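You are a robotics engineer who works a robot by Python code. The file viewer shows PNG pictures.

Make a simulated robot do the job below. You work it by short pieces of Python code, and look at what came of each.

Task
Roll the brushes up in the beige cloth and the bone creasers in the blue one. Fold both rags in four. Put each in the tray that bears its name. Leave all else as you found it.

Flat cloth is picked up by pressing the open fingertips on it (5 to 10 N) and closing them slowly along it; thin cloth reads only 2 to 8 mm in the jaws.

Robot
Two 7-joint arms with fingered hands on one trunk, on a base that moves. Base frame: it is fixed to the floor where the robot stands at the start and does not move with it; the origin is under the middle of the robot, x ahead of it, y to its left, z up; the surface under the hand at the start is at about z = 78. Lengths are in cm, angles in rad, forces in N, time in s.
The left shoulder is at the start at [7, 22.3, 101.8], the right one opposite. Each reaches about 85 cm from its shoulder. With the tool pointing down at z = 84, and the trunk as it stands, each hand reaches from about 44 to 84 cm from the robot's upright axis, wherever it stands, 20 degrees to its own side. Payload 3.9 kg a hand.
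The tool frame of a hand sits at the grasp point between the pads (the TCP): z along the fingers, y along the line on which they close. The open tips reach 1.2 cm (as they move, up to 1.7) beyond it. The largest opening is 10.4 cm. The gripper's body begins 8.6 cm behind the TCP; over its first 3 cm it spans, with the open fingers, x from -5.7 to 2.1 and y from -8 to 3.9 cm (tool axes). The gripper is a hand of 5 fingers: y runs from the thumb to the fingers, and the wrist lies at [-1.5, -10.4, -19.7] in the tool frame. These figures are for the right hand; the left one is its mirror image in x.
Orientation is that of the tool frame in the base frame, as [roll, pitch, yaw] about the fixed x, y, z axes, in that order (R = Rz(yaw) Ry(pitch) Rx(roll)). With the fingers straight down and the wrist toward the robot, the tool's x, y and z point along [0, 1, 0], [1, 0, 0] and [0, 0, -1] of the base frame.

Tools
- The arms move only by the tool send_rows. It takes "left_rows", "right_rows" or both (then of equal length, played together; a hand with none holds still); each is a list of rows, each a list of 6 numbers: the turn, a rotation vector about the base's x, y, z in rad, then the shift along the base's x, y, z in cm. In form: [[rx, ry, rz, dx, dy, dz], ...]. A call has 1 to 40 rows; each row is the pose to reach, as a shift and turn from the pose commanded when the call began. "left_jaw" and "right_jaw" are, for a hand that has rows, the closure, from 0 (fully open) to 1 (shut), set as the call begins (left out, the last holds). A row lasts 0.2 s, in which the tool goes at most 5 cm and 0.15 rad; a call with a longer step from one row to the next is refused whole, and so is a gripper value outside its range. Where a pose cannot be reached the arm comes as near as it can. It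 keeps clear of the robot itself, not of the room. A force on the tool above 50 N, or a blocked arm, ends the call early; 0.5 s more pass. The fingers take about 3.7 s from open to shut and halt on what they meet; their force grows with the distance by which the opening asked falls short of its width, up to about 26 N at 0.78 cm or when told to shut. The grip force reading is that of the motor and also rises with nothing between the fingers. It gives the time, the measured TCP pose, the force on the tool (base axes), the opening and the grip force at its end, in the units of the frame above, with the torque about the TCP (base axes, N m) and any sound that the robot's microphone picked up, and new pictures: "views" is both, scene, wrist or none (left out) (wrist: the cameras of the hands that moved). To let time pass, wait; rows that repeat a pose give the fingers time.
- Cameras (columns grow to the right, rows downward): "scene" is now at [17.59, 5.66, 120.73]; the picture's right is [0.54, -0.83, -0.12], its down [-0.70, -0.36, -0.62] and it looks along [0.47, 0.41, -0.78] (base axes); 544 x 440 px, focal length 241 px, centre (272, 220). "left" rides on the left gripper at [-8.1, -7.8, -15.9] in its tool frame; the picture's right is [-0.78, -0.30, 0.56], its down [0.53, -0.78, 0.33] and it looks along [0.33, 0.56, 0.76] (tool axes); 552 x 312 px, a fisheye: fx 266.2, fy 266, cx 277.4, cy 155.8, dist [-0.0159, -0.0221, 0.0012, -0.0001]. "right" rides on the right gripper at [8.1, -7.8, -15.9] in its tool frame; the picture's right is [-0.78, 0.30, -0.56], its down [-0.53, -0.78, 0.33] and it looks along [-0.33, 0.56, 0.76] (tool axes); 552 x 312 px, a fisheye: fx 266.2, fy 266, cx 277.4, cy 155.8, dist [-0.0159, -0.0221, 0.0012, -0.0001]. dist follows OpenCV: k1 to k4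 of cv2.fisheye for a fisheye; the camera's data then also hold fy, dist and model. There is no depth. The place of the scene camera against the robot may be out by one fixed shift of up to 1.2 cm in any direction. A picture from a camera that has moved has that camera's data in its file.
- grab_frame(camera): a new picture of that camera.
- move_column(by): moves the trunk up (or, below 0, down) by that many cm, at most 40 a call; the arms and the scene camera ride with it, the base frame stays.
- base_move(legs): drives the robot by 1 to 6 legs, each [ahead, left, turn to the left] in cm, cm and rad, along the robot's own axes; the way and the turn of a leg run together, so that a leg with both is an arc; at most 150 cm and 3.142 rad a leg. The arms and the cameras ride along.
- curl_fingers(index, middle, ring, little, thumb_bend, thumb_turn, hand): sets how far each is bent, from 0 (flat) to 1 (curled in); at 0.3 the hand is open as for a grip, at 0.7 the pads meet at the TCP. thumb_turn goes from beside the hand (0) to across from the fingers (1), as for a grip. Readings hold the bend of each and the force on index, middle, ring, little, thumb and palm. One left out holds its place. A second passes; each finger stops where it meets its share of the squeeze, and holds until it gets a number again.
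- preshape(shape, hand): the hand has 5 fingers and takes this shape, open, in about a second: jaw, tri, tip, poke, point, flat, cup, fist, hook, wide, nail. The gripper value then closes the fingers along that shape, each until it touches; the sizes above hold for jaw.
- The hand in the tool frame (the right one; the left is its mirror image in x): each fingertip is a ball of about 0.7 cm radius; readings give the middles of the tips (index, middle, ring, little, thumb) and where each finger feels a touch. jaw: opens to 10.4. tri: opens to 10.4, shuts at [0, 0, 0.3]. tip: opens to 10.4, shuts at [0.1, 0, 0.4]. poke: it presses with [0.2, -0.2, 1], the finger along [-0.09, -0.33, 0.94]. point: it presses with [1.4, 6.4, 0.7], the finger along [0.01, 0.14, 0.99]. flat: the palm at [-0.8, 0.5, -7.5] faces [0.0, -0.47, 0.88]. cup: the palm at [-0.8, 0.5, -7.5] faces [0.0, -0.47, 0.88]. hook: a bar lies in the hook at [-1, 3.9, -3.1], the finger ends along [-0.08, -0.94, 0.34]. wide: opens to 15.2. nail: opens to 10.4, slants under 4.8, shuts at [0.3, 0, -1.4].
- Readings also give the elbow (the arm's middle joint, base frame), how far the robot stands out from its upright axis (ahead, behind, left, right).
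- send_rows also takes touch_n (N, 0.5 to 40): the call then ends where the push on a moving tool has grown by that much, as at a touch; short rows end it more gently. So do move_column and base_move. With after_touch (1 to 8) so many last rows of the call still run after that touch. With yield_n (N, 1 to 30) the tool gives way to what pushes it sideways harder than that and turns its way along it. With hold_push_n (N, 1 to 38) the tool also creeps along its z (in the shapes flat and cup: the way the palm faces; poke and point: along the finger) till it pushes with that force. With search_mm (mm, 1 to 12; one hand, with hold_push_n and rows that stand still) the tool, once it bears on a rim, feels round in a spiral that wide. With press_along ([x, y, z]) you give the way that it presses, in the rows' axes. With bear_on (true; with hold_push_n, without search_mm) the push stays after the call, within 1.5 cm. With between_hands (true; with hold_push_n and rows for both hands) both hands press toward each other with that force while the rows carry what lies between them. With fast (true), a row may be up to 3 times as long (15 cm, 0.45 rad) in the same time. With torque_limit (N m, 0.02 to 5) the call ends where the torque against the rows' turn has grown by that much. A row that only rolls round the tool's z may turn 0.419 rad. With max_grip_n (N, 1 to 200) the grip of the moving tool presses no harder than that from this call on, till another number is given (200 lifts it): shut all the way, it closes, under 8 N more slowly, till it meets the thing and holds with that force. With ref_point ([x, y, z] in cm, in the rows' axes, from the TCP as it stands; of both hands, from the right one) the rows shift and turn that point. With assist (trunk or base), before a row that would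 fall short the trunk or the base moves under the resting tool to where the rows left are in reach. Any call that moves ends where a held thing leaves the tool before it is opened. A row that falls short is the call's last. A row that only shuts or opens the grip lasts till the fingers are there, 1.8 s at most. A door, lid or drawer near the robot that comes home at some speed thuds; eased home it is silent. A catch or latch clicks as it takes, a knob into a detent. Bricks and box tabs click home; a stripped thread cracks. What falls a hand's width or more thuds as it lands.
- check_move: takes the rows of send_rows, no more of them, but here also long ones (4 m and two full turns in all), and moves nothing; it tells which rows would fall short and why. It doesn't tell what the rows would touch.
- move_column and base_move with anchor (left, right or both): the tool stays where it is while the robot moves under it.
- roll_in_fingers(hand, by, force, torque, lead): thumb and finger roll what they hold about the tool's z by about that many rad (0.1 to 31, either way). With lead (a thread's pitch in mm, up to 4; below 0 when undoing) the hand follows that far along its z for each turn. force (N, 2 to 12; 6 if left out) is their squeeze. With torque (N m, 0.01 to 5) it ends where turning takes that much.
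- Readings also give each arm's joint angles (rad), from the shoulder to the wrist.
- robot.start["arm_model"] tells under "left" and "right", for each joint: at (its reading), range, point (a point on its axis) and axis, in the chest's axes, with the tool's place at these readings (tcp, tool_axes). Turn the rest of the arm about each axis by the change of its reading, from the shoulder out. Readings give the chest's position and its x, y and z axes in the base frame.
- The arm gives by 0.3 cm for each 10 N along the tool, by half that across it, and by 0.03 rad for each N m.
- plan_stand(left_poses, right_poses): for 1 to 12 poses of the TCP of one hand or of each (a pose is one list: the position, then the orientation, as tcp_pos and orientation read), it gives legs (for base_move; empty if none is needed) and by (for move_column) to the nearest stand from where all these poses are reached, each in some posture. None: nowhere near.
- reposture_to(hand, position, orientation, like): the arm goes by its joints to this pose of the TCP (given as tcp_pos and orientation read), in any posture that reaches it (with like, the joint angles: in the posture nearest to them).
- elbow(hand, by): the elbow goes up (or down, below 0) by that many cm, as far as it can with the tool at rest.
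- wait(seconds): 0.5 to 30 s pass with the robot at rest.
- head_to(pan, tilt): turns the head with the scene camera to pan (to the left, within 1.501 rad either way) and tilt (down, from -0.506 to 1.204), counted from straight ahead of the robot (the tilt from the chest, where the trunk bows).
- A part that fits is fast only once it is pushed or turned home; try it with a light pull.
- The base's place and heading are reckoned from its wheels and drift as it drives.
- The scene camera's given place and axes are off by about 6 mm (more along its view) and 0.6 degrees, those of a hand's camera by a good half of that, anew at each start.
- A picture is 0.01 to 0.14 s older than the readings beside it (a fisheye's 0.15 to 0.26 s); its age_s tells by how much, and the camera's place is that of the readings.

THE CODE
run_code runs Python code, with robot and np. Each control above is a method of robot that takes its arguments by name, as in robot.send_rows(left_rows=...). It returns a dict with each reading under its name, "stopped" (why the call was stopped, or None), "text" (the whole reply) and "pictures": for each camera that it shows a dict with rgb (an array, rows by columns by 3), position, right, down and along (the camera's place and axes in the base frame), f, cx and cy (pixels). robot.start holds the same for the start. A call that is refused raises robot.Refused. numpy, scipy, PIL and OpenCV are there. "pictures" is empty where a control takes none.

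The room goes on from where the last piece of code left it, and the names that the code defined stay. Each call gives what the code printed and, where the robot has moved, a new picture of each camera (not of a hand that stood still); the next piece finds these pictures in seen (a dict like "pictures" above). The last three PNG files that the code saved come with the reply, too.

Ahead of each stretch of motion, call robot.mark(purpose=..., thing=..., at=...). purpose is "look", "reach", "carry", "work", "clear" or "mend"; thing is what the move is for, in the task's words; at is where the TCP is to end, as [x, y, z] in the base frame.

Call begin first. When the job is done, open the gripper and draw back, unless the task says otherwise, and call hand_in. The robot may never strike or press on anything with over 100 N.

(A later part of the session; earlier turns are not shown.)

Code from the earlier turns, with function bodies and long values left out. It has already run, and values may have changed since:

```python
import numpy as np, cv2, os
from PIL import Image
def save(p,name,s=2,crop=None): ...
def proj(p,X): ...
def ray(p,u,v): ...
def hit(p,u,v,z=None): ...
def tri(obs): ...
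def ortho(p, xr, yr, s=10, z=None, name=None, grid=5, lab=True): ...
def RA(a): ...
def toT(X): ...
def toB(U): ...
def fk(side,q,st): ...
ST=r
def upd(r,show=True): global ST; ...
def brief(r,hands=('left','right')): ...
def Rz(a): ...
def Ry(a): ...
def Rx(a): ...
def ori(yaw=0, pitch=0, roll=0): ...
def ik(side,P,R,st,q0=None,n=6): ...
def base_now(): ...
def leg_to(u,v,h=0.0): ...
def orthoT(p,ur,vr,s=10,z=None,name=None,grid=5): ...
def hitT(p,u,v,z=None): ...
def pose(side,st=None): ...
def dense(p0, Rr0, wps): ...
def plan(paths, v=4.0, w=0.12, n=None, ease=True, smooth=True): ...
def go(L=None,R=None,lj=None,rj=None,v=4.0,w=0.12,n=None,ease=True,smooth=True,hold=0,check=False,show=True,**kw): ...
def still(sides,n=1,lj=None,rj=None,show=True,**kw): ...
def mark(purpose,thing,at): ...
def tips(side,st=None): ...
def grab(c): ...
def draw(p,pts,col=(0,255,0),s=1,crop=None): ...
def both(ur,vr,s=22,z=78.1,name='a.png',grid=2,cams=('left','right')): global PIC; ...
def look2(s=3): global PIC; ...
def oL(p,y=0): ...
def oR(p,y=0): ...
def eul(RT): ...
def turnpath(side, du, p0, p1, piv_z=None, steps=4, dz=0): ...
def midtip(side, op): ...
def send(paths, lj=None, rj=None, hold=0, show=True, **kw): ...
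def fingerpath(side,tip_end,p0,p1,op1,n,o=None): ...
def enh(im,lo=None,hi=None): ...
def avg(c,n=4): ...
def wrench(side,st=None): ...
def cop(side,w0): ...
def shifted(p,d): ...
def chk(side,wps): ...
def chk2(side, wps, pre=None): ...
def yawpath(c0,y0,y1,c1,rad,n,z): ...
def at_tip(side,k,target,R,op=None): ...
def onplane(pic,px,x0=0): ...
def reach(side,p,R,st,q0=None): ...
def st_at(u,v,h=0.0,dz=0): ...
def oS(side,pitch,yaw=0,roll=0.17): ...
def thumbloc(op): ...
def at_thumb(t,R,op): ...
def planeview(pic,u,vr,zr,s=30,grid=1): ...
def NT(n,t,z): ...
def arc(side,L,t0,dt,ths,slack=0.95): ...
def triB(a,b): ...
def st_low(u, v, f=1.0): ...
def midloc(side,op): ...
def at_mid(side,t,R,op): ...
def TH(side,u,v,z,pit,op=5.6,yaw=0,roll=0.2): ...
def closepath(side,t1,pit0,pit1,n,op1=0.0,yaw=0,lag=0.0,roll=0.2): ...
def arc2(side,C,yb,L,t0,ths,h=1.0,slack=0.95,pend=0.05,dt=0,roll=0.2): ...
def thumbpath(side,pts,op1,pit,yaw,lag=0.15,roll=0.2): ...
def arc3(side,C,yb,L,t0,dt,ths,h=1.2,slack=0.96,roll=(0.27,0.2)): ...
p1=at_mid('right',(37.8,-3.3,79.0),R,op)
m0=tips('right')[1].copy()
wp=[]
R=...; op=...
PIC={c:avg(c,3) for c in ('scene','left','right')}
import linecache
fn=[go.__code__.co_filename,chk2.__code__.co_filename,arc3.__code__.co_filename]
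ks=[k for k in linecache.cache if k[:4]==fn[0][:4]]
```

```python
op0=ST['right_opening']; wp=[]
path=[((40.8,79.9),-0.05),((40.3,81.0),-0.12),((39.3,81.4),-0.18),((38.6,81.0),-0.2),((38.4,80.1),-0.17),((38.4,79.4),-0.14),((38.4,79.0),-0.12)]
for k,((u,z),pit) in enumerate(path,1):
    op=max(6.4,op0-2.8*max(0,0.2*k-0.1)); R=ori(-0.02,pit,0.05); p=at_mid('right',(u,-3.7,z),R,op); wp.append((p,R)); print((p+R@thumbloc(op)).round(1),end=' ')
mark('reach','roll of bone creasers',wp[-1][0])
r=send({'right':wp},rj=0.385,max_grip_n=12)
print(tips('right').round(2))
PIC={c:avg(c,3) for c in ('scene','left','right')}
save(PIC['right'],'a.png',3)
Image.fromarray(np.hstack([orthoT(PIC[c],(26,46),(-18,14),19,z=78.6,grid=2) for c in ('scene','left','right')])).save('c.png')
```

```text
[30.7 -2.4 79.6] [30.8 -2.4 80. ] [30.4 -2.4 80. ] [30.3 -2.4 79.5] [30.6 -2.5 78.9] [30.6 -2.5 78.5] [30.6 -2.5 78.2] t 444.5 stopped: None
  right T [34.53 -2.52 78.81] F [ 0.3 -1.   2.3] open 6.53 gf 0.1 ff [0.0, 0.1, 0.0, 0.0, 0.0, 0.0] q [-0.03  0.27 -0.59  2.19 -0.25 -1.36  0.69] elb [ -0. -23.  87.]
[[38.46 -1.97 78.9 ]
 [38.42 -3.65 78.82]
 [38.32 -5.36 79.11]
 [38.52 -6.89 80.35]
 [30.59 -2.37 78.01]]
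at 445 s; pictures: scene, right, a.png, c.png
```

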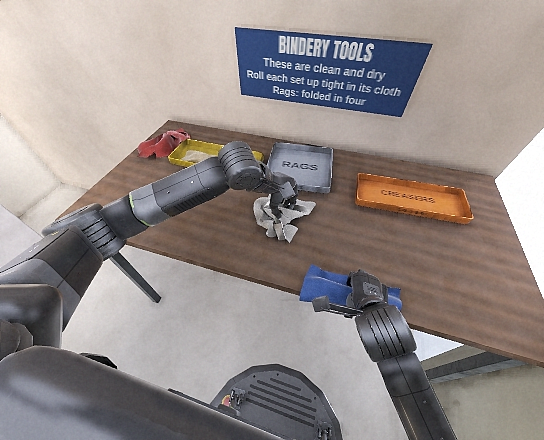

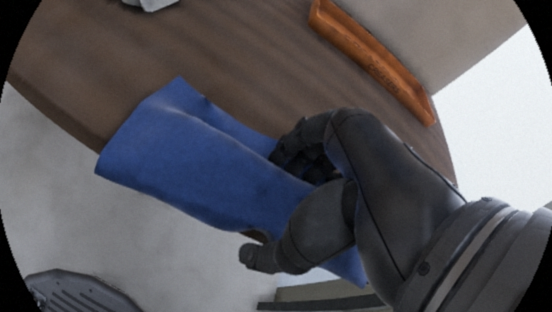

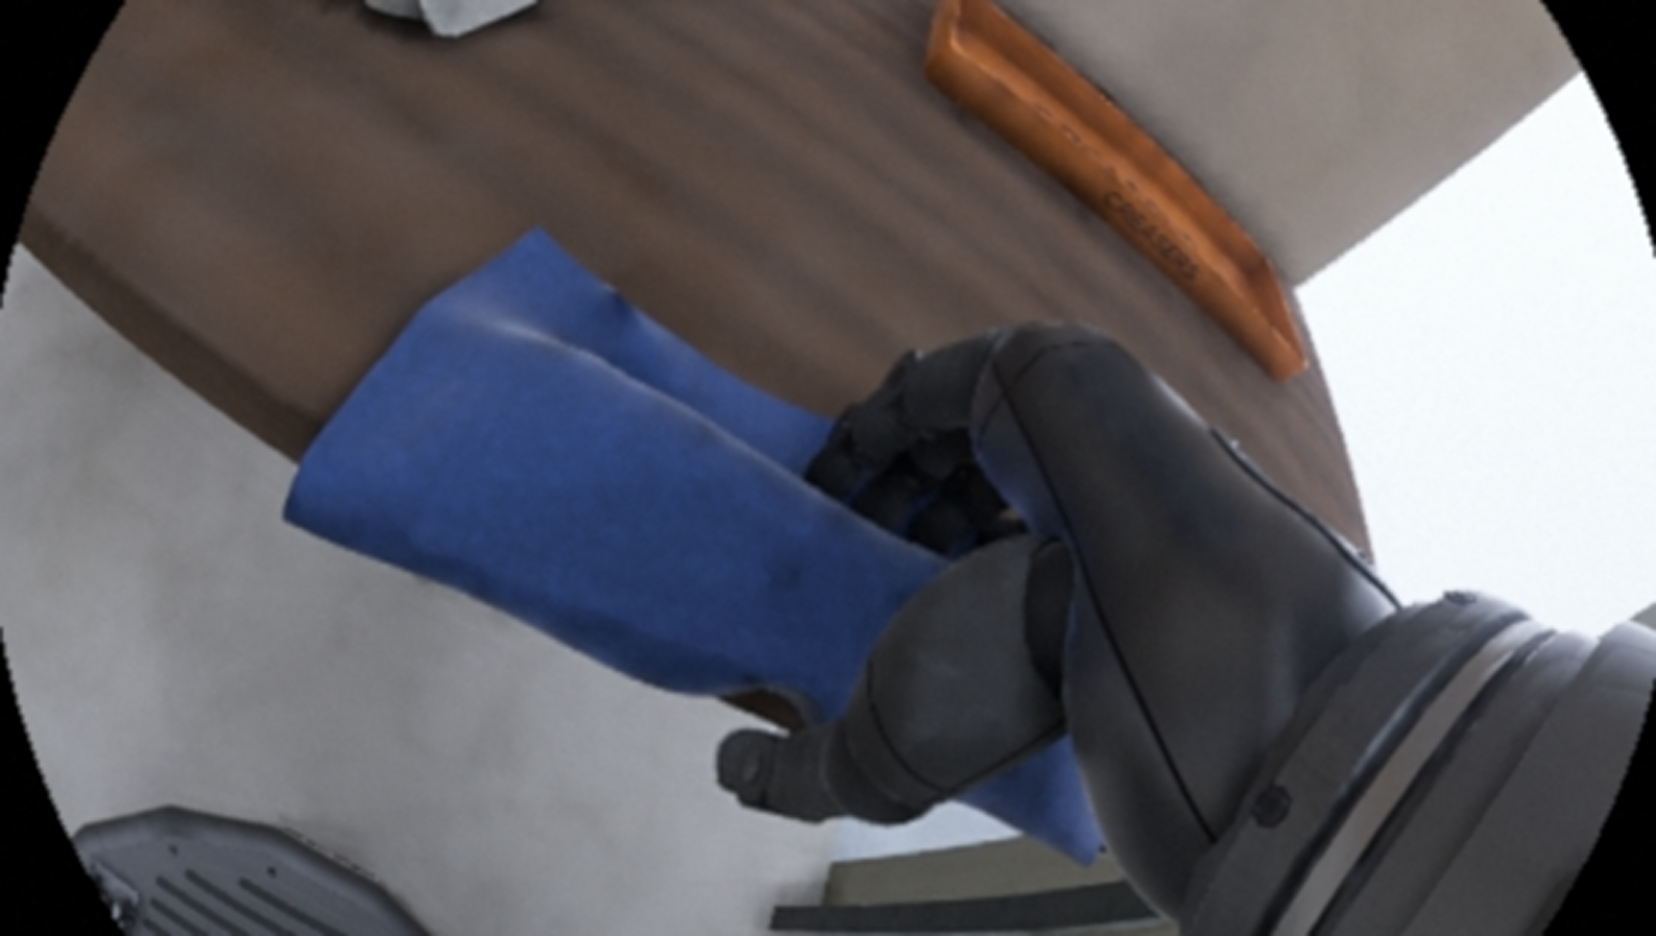

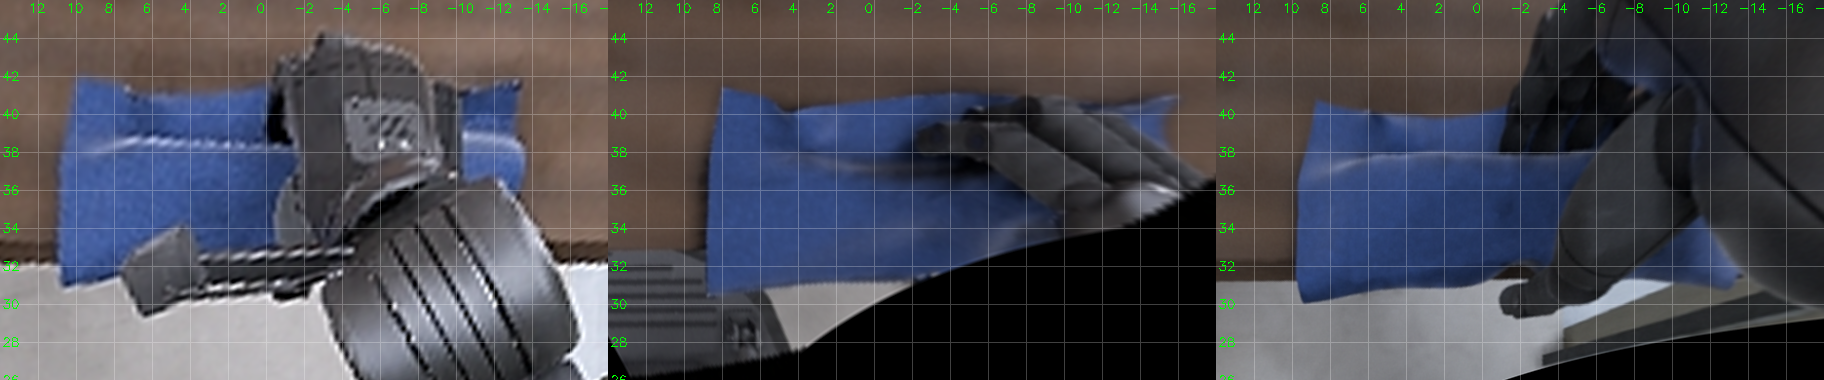

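```python
op0=ST['right_opening']; t0=tips('right')[4].copy(); wp=[]
for k in range(1,6):
    op=max(4.4,op0-2.8*0.2*k); f=min(1,k/3); tt=t0+(np.array([31.5,-2.4,78.1])-t0)*f
    pit=-np.arcsin((78.92+0.13-tt[2])/(op+1.5)); R=ori(-0.02,pit,0.05); p=at_thumb(tt,R,op); wp.append((p,R)); print((p+R@midloc('right',op)).round(2),round(pit,2),end=' ')
mark('reach','roll of bone creasers',wp[-1][0])
r=send({'right':wp},rj=0.66,hold=1,max_grip_n=12)
print(tips('right').round(2),[l for l in ST['text'].split('\n') if 'right_touch' in l])
PIC={c:avg(c,3) for c in ('scene','left','right')}
save(PIC['right'],'a.png',3)
Image.fromarray(np.hstack([orthoT(PIC[c],(26,46),(-18,14),19,z=78.6,grid=2) for c in ('scene','left','right')])).save('c.png')
```

```text
[38.25 -3.62 78.86] -0.14 [38.   -3.62 78.86] -0.14 [37.75 -3.62 78.86] -0.15 [37.3  -3.61 78.86] -0.16 [37.3  -3.61 78.86] -0.16 t 446.3 stopped: None
  right T [34.41 -2.49 78.87] F [ 2.3 -0.4  3.7] open 3.43 gf 1.8 ff [0.0, 0.0, 0.0, 0.0, 0.4, 0.1] q [-0.06  0.28 -0.6   2.2  -0.29 -1.31  0.71] elb [ -1. -23.  87.]
[[36.8  -1.96 78.88]
 [36.88 -3.7  78.8 ]
 [36.37 -5.28 78.96]
 [36.17 -6.83 80.08]
 [31.9  -2.36 78.17]] ['right_touch: [-, -, -, -, [0.08, -1.84, 0.42]]']
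at 446 s; pictures: scene, right, a.png, c.png
```

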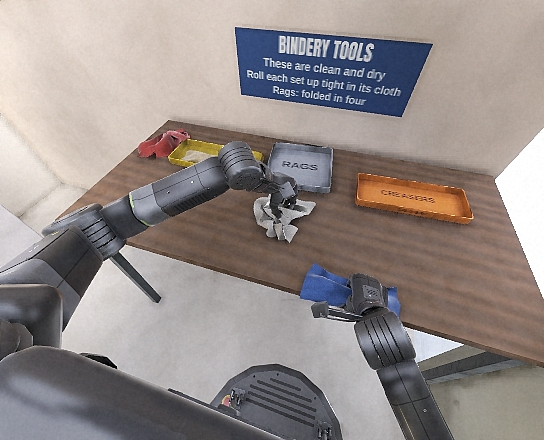

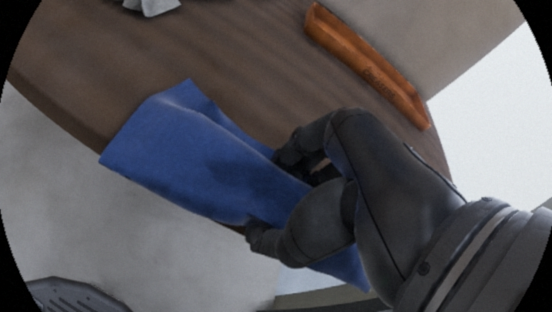

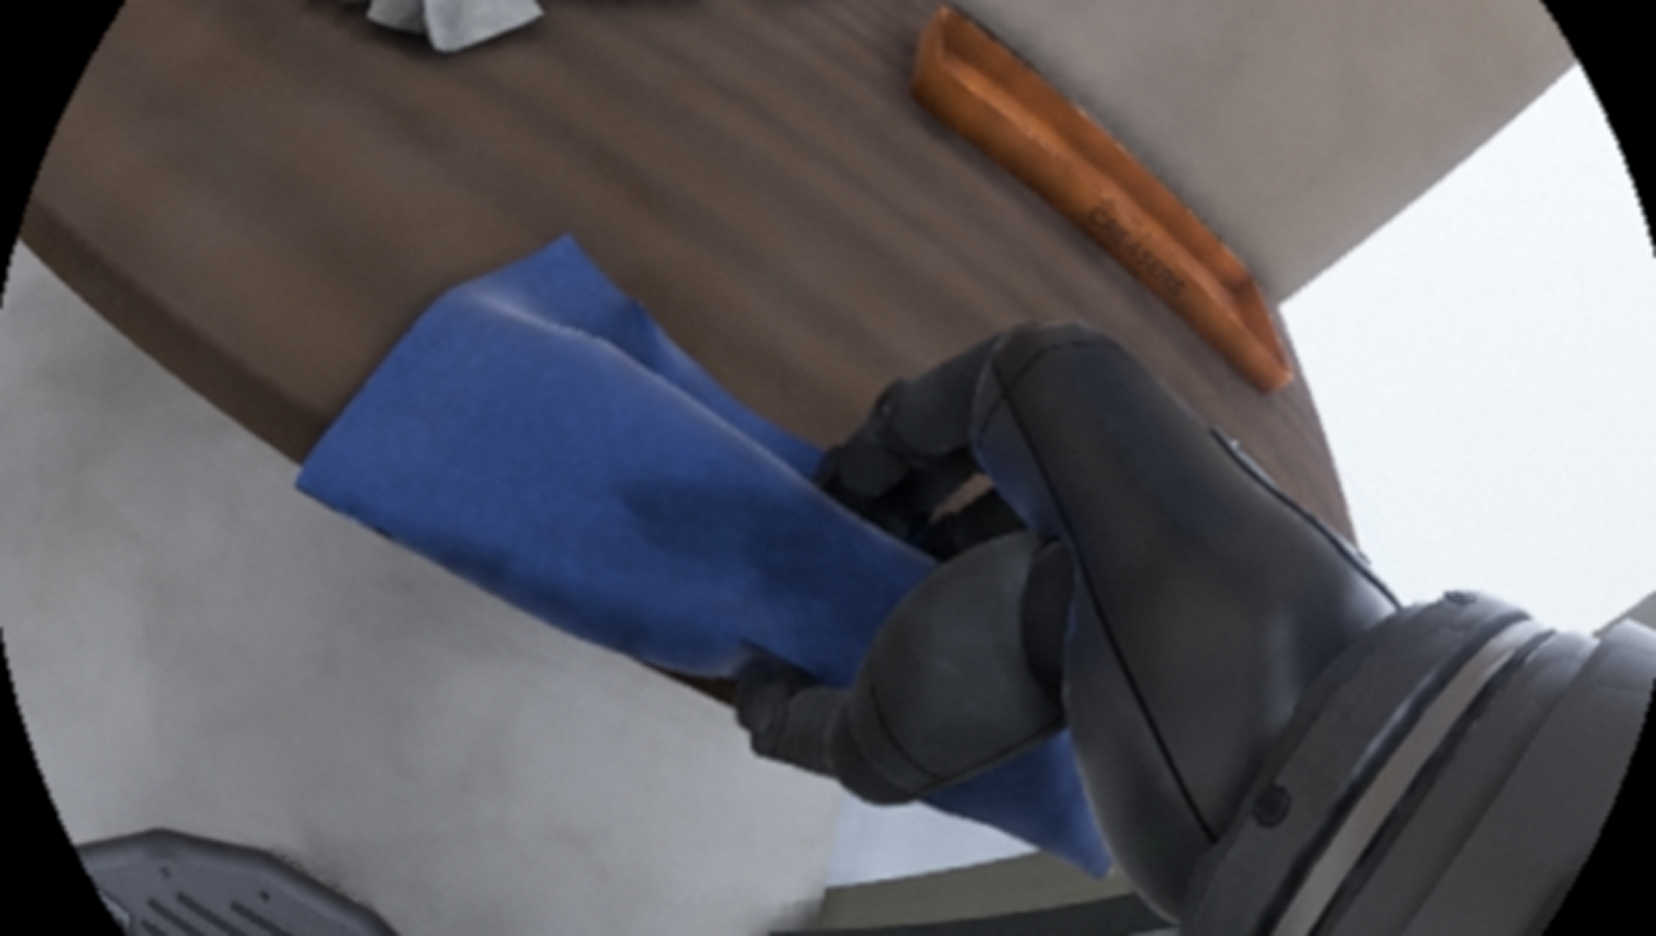

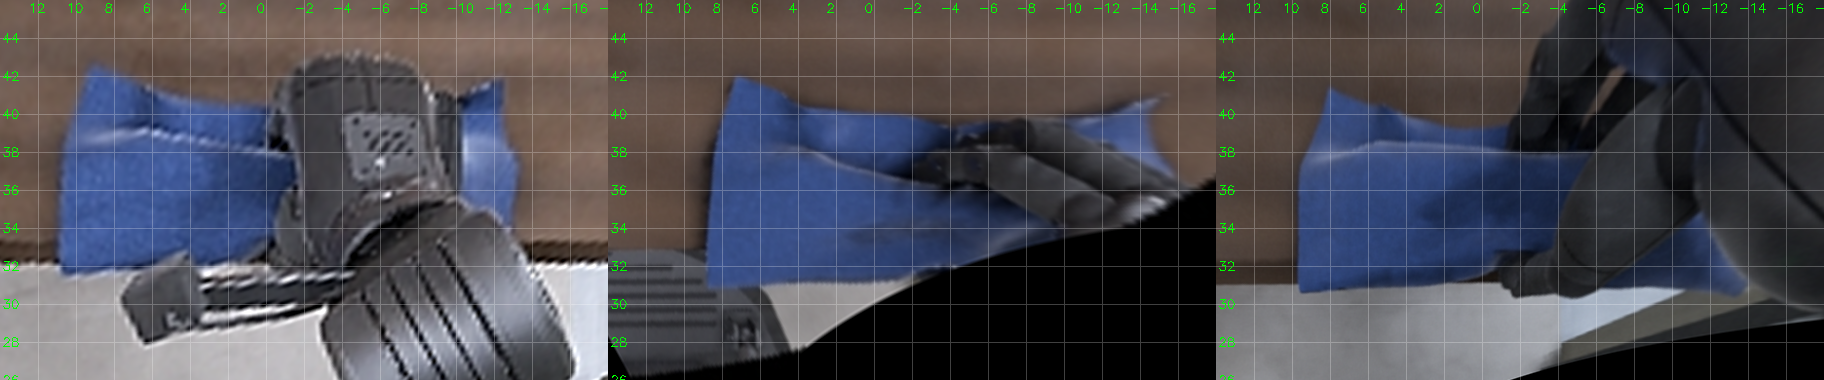

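```python
op0=ST['right_opening']; m0=tips('right')[1].copy(); wp=[]
R=ori(-0.02,-0.05,0.05); wp.append((at_mid('right',m0+[0.1,0,0.03],R,op0),R))
R=ori(-0.02,0.01,0.05); wp.append((at_mid('right',m0+[0.15,0,0.03],R,op0),R))
send({'right':wp})
print(tips('right').round(2))
wp=[]
for k in range(1,5):
    op=max(2.4,op0-2.8*0.2*k); wp.append((at_mid('right',m0+[0.15+0.1*k,0,0.03],R,op),R))
r=send({'right':wp},rj=0.87,hold=1,max_grip_n=12)
print(tips('right').round(2),[l for l in ST['text'].split('\n') if 'right_touch' in l])
PIC={c:avg(c,3) for c in ('scene','left','right')}
save(PIC['right'],'a.png',3)
Image.fromarray(np.hstack([orthoT(PIC[c],(26,46),(-18,14),19,z=78.6,grid=2) for c in ('scene','left','right')])).save('c.png')
```

```text
t 447.1 stopped: None
  right T [34.63 -2.54 79.22] F [ 0.7 -0.5  3.9] open 3.33 gf 1.1 ff [0.0, 0.1, 0.1, 0.0, 0.0, 0.0] q [ 0.05  0.23 -0.55  2.17 -0.12 -1.52  0.62] elb [  2. -22.  87.]
[[36.84 -2.06 78.8 ]
 [36.9  -3.7  78.87]
 [36.54 -5.33 78.93]
 [36.47 -6.97 80.2 ]
 [31.85 -2.44 78.98]]
t 448.5 stopped: None
  right T [35.5  -2.64 79.25] F [ 0.3 -0.8  1.3] open 2.97 gf 11.7 ff [0.2, 0.0, 0.0, 0.1, 11.4, 0.1] q [ 0.07  0.22 -0.54  2.15 -0.11 -1.52  0.62] elb [  3. -21.  87.]
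[[37.7  -2.08 78.83]
 [37.55 -3.85 78.91]
 [37.32 -5.43 79.12]
 [37.18 -7.05 80.16]
 [33.22 -2.45 78.9 ]] ['right_touch: [-, -, -, -, [0.16, -1.81, 0.31]]']
at 449 s; pictures: scene, right, a.png, c.png
```

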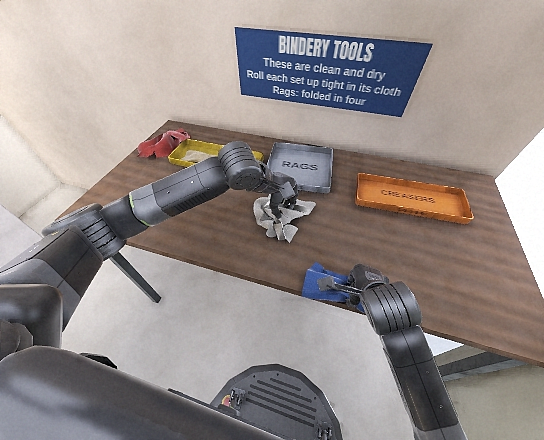

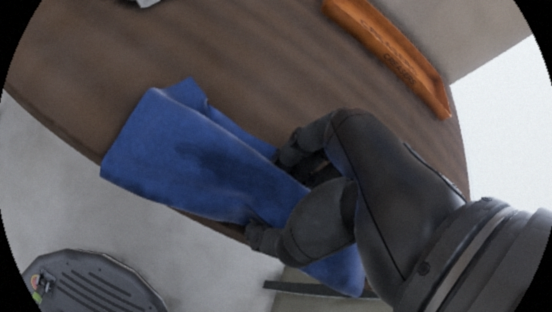

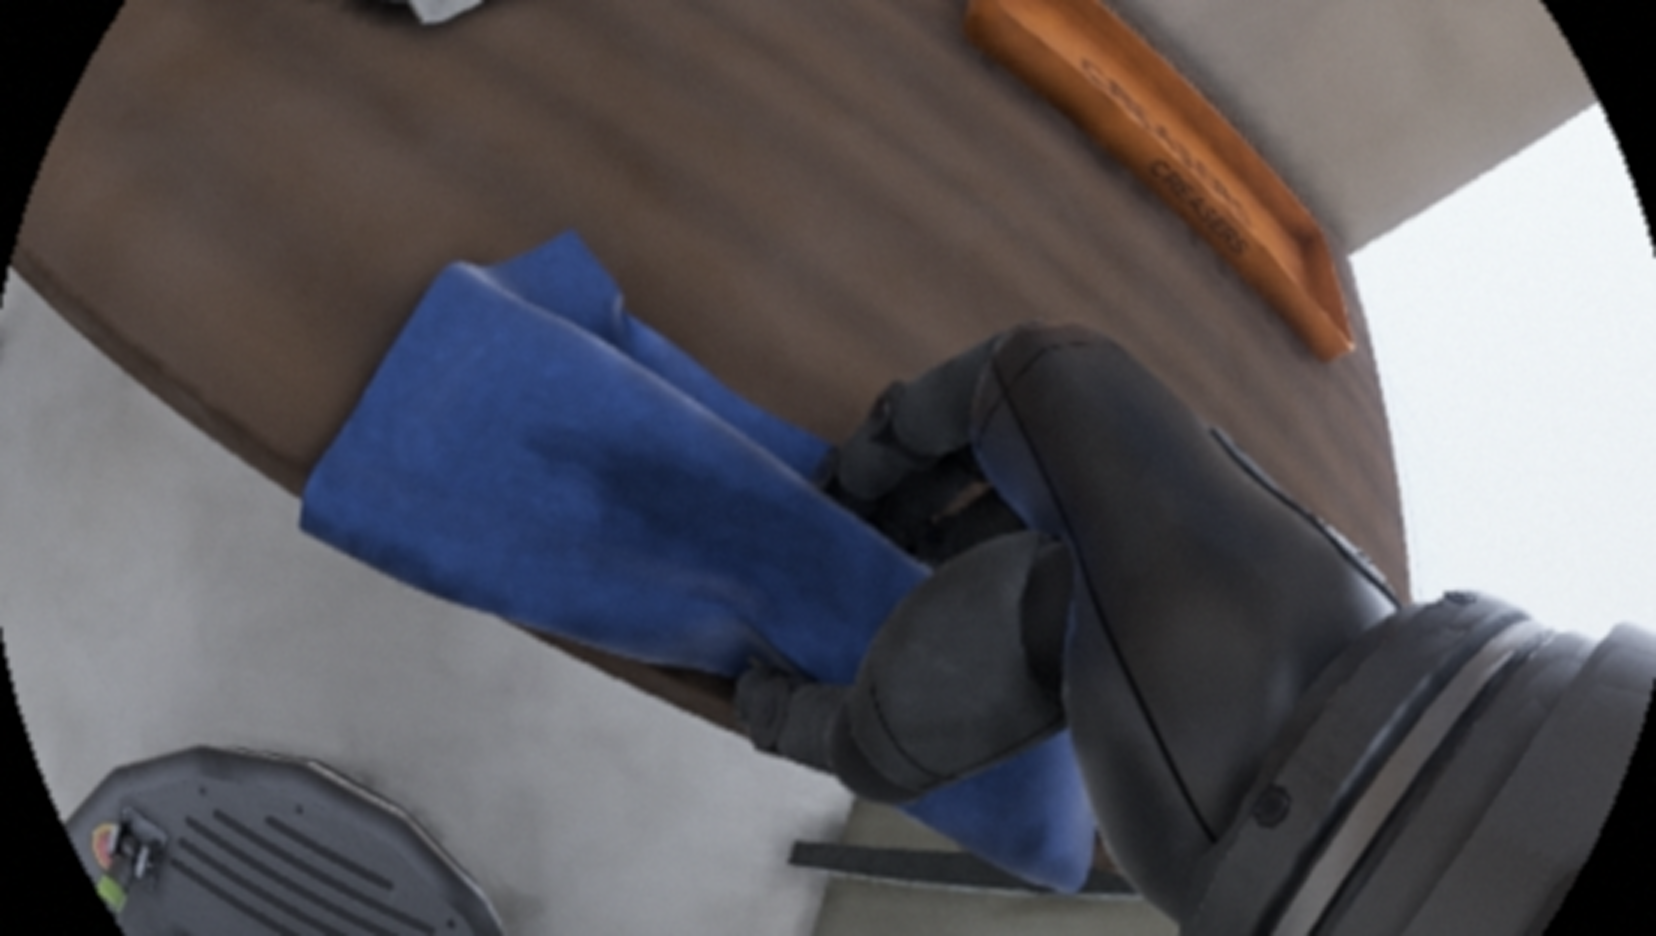

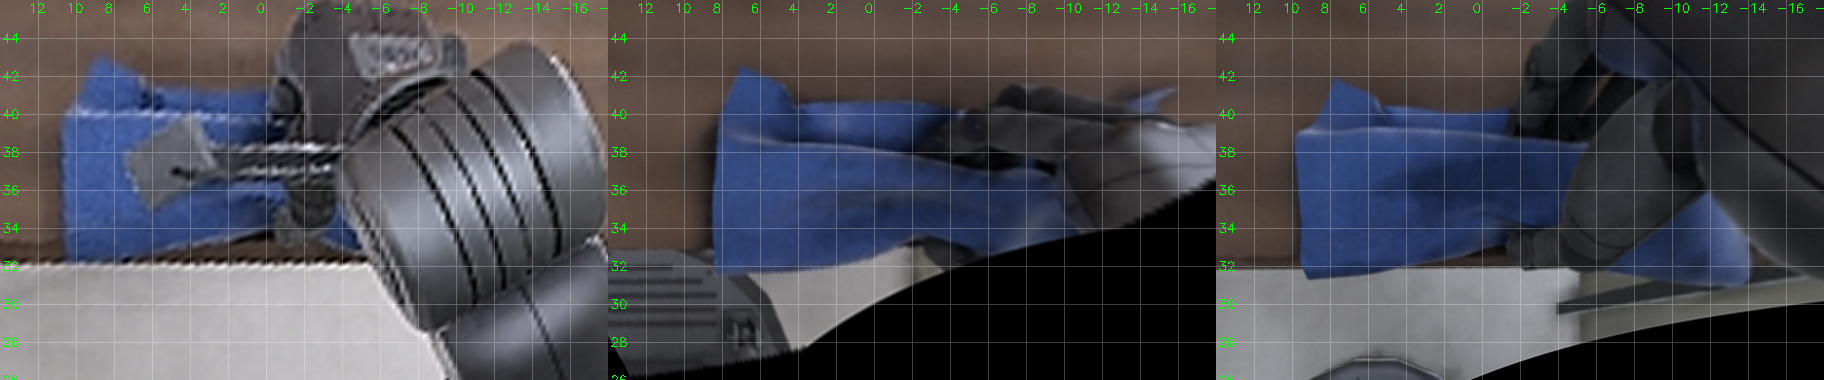

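```python
mark('carry','roll of bone creasers',(76,-17.5,79.8))
pr,Rr_=pose('right')
go(R=[(pr+[2.0,0,0.25],Rr_),(pr+[4.5,-0.3,1.2],Rr_),(pr+[6.5,-1,3.2],Rr_)],v=[0.9,1.0,1.0])
print(tips('right').round(2),[l for l in ST['text'].split('\n') if 'right_touch' in l])
PIC={c:avg(c,3) for c in ('scene','left','right')}
save(PIC['right'],'a.png',3)
save(np.ascontiguousarray(np.rot90(PIC['left']['rgb'][0:270,340:552],-1)),'b.png',5)
Image.fromarray(np.hstack([orthoT(PIC[c],(30,52),(-20,14),18,z=81.5,grid=2) for c in ('scene','left','right')])).save('c.png')
```

```text
t 452.4 stopped: None
  right T [42.02 -3.57 82.41] F [ 0.1 -0.6 -1.1] open 3.0 gf 11.5 ff [0.1, 0.0, 0.0, 0.0, 11.4, 0.1] q [ 0.29  0.22 -0.5   2.02  0.02 -1.57  0.6 ] elb [ 10. -21.  88.]
[[44.22 -3.   82.  ]
 [44.07 -4.78 82.08]
 [43.84 -6.36 82.29]
 [43.63 -7.93 83.29]
 [39.63 -3.45 81.95]] ['right_touch: [-, -, -, -, [0.12, -1.91, 0.32]]']
at 453 s; pictures: scene, right, a.png, b.png, c.png
```

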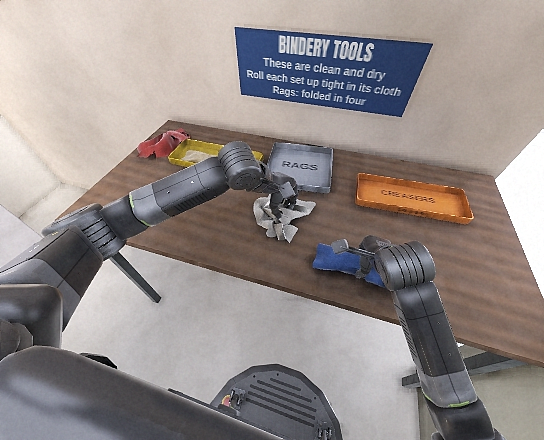

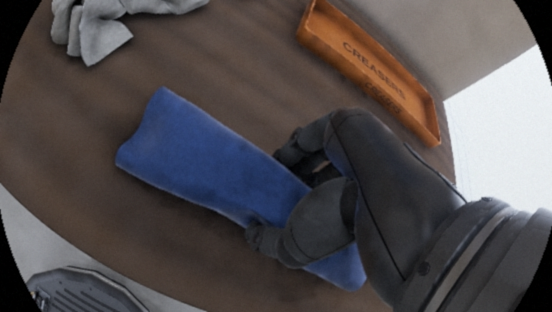

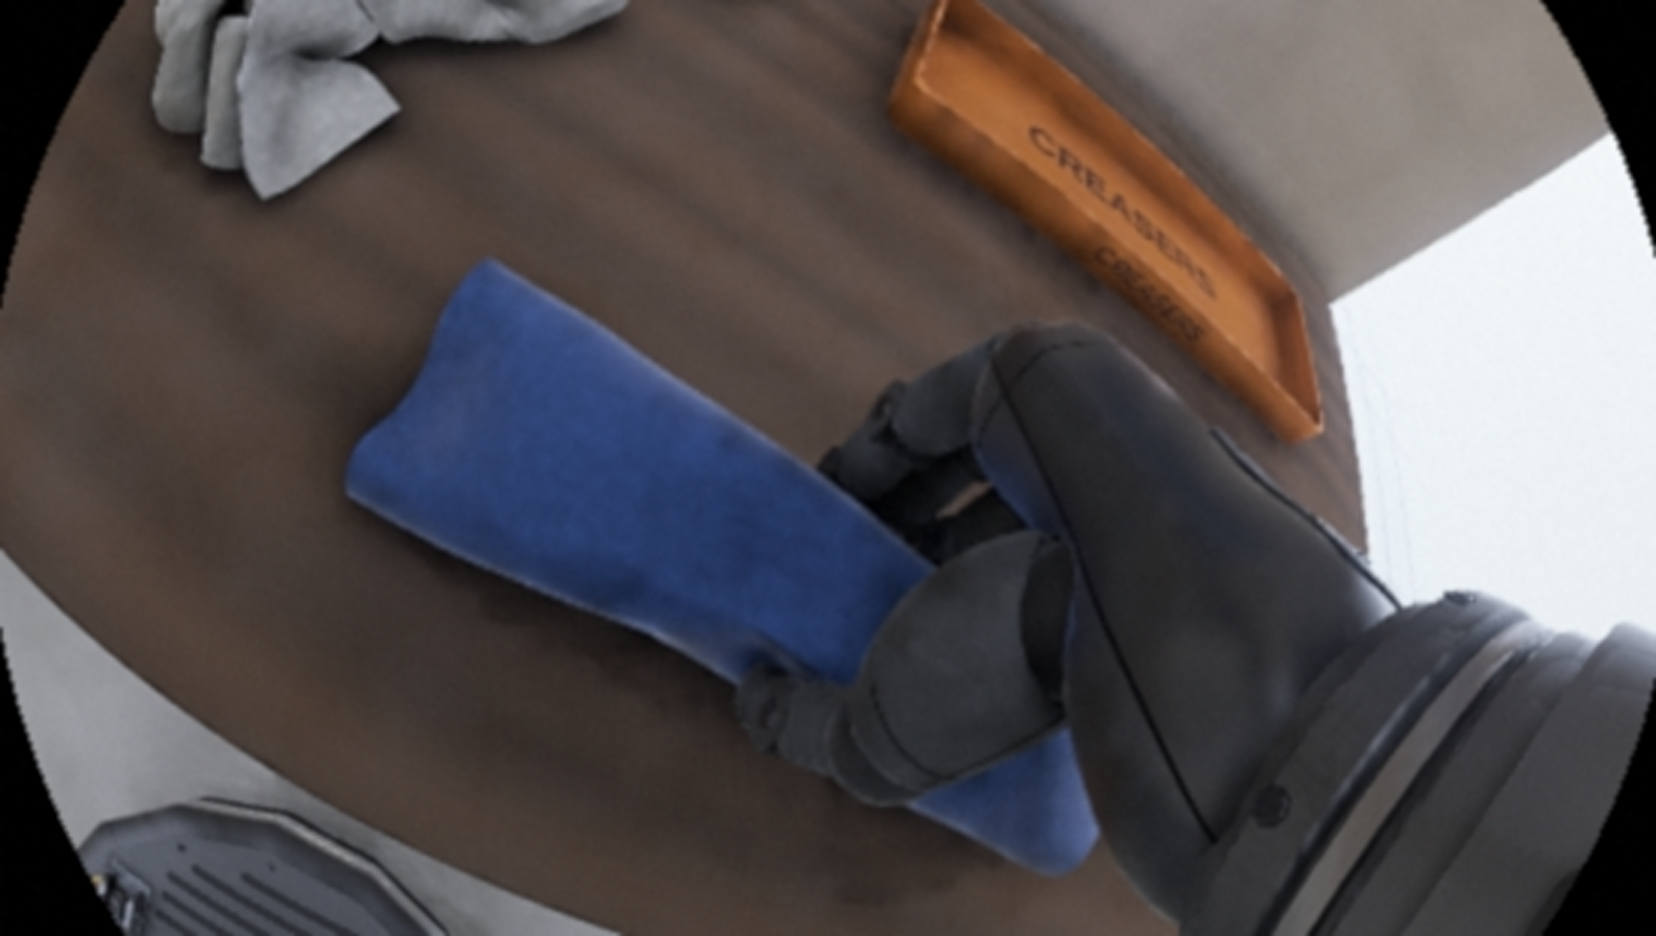

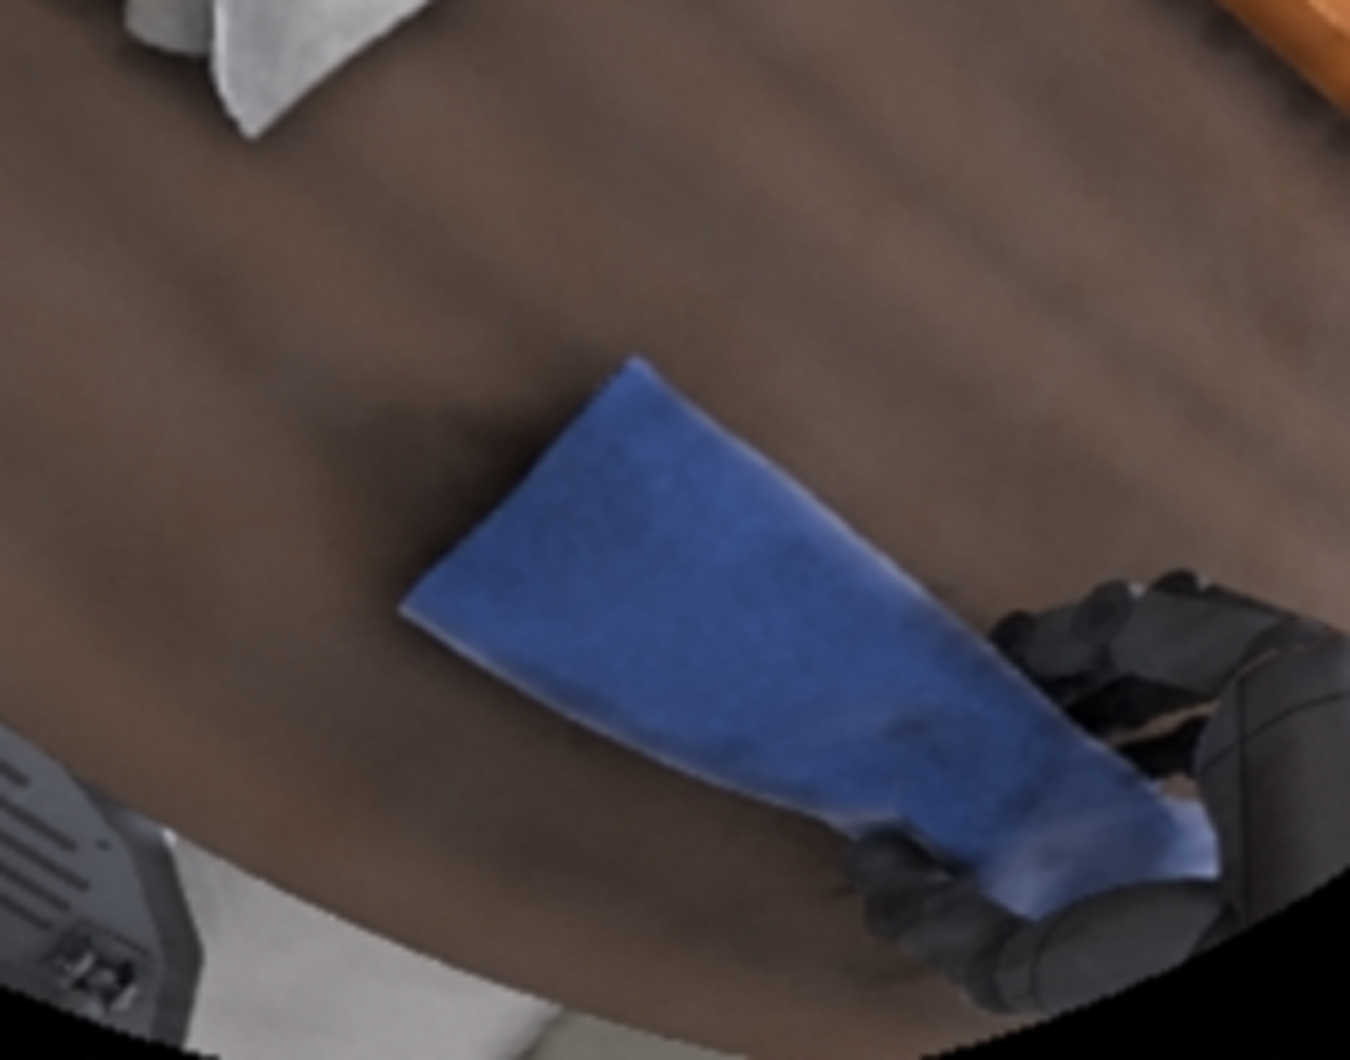

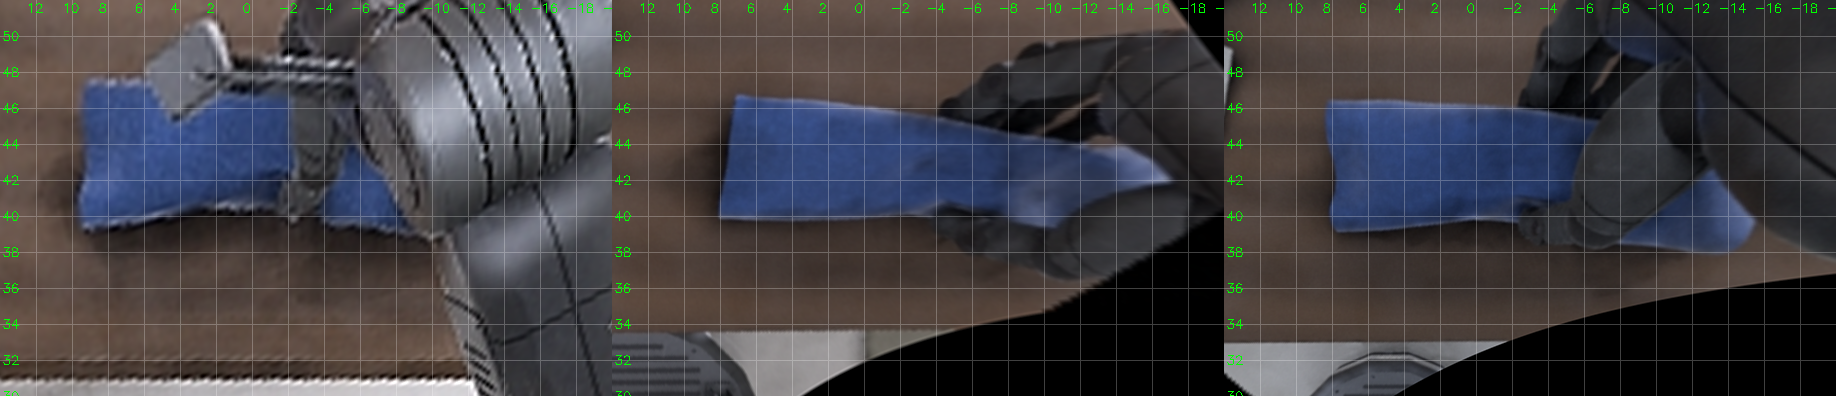

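```python
RC=ori(0.07,0.02,0.05)
go(R=[(np.array([45.5,-8,84.0]),ori(0.01,0.01,0.05)),(np.array([49.5,-17.3,84.6]),RC)],v=[1.6,2.2])
r=robot.base_move(legs=[leg_to(15,6.8)]); upd(r,False); brief(r,['left','right']); print(base_now())
PIC={c:avg(c,3) for c in ('scene','left','right')}
save(PIC['right'],'a.png',3)
Image.fromarray(np.hstack([orthoT(shifted(PIC[c],d),(58,90),(-40,6),18,z=80.9,grid=2) for c,d in (('left',[0.35,-0.5,0]),('right',[-0.35,0.5,0]))])).save('c.png')
```

```text
t 459.3 stopped: None
  right T [ 49.48 -17.4   84.66] F [ 0.6 -0.8 -1.2] open 3.0 gf 11.8 ff [0.1, 0.1, 0.0, 0.1, 11.4, 0.0] q [ 0.42  0.44 -0.23  1.8   0.44 -1.44  0.27] elb [ 13. -29.  92.]
t 466.3 stopped: None
  left T [65.69 18.77 88.95] F [ 0.1 -0.   0.4] open 3.04 gf 0.0 ff [0.0, 0.1, 0.0, 0.1, 0.1, 0.1] q [ 0.89  0.67 -0.94  1.82  0.81 -1.2   0.56] elb [ 38.  48. 102.]
  right T [ 65.96 -17.59  84.6 ] F [ 1.  -0.6 -1.2] open 3.0 gf 12.4 ff [0.0, 0.1, 0.0, 0.1, 11.5, 0.1] q [ 0.42  0.44 -0.23  1.8   0.44 -1.44  0.27] elb [ 30. -29.  92.]
(array([14.5781806,  7.3039202]), 0.0030000000000000027)
at 467 s; pictures: scene, right, left, a.png, c.png
```

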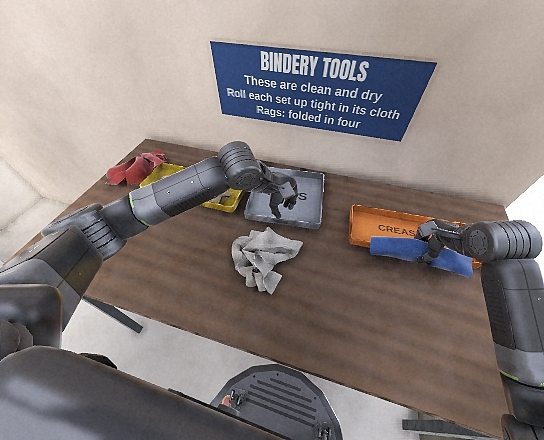

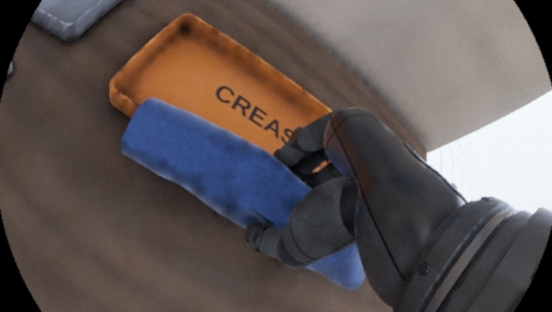

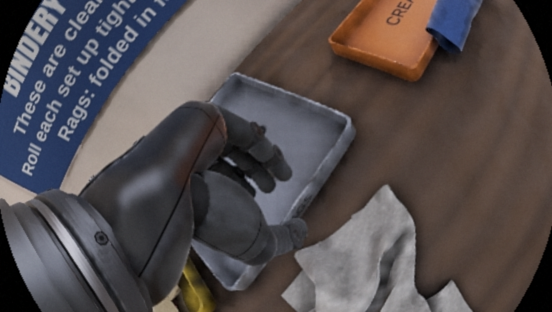

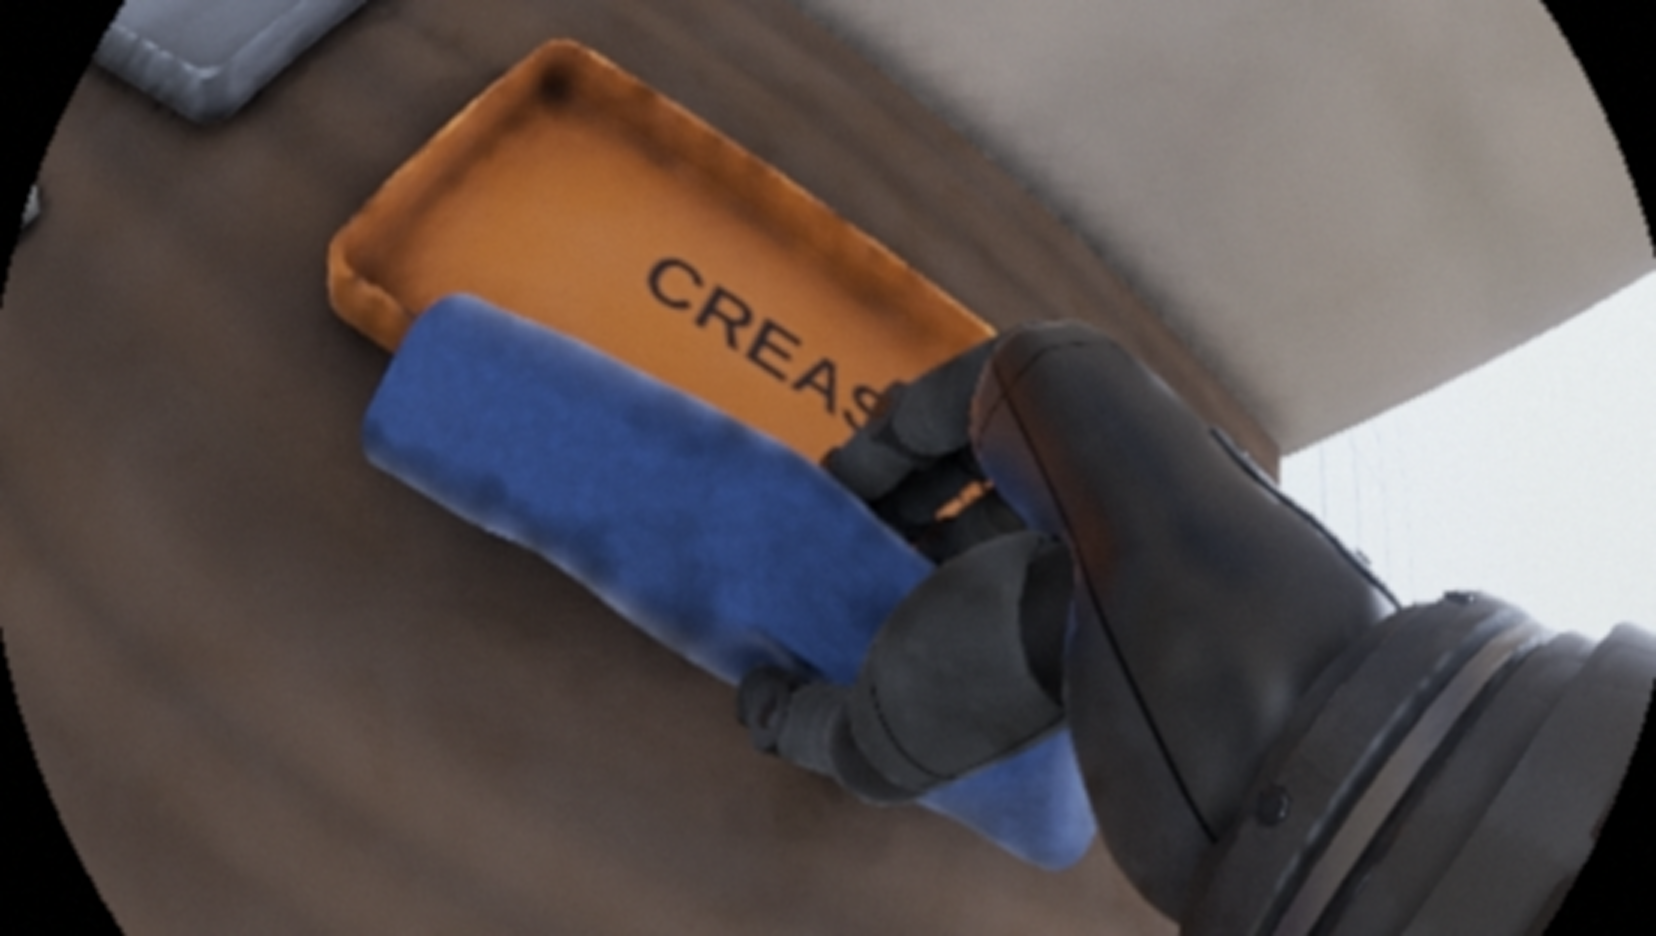

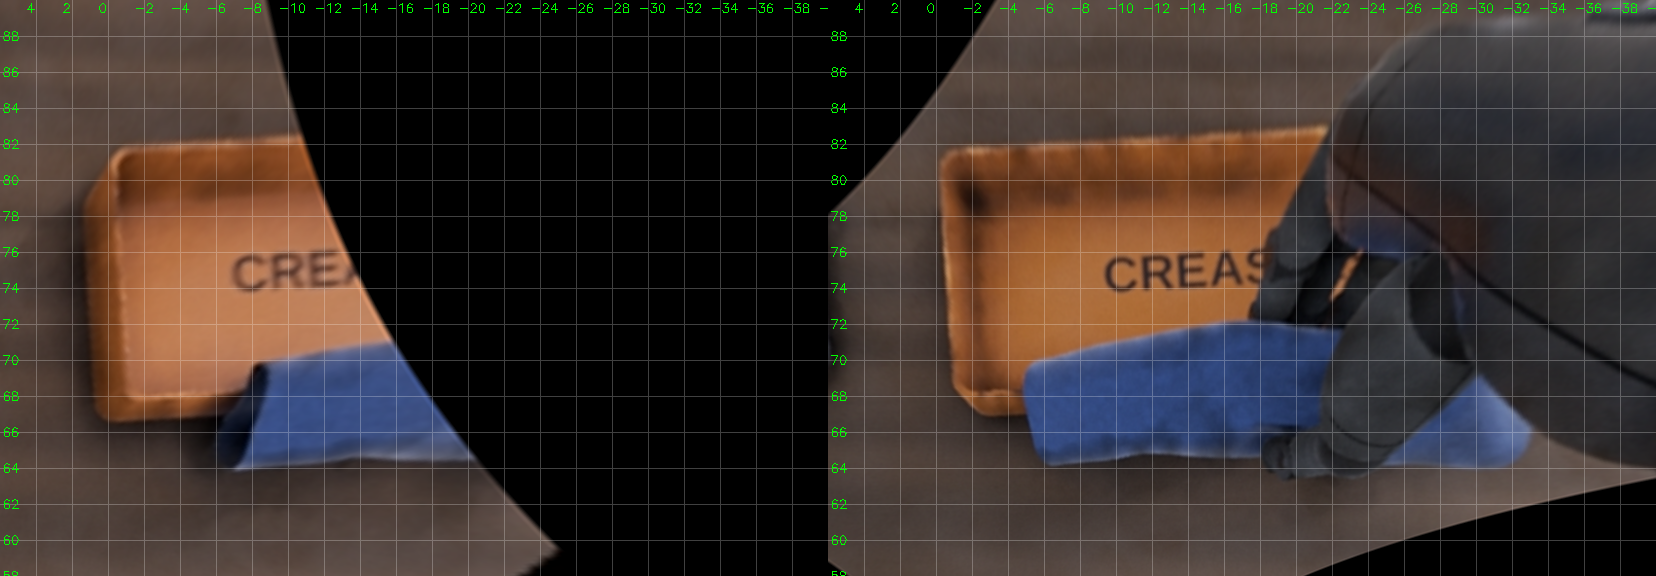

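```python
p=avg('left',10); g=(255*(p['rgb']/255.)**0.5).astype(np.uint8)
save(g,'a.png',12,crop=(405,0,500,70))
p=avg('scene',6); save(p,'b.png',8,crop=(340,195,500,290))
```

```text
at 472 s; pictures: a.png, b.png
```

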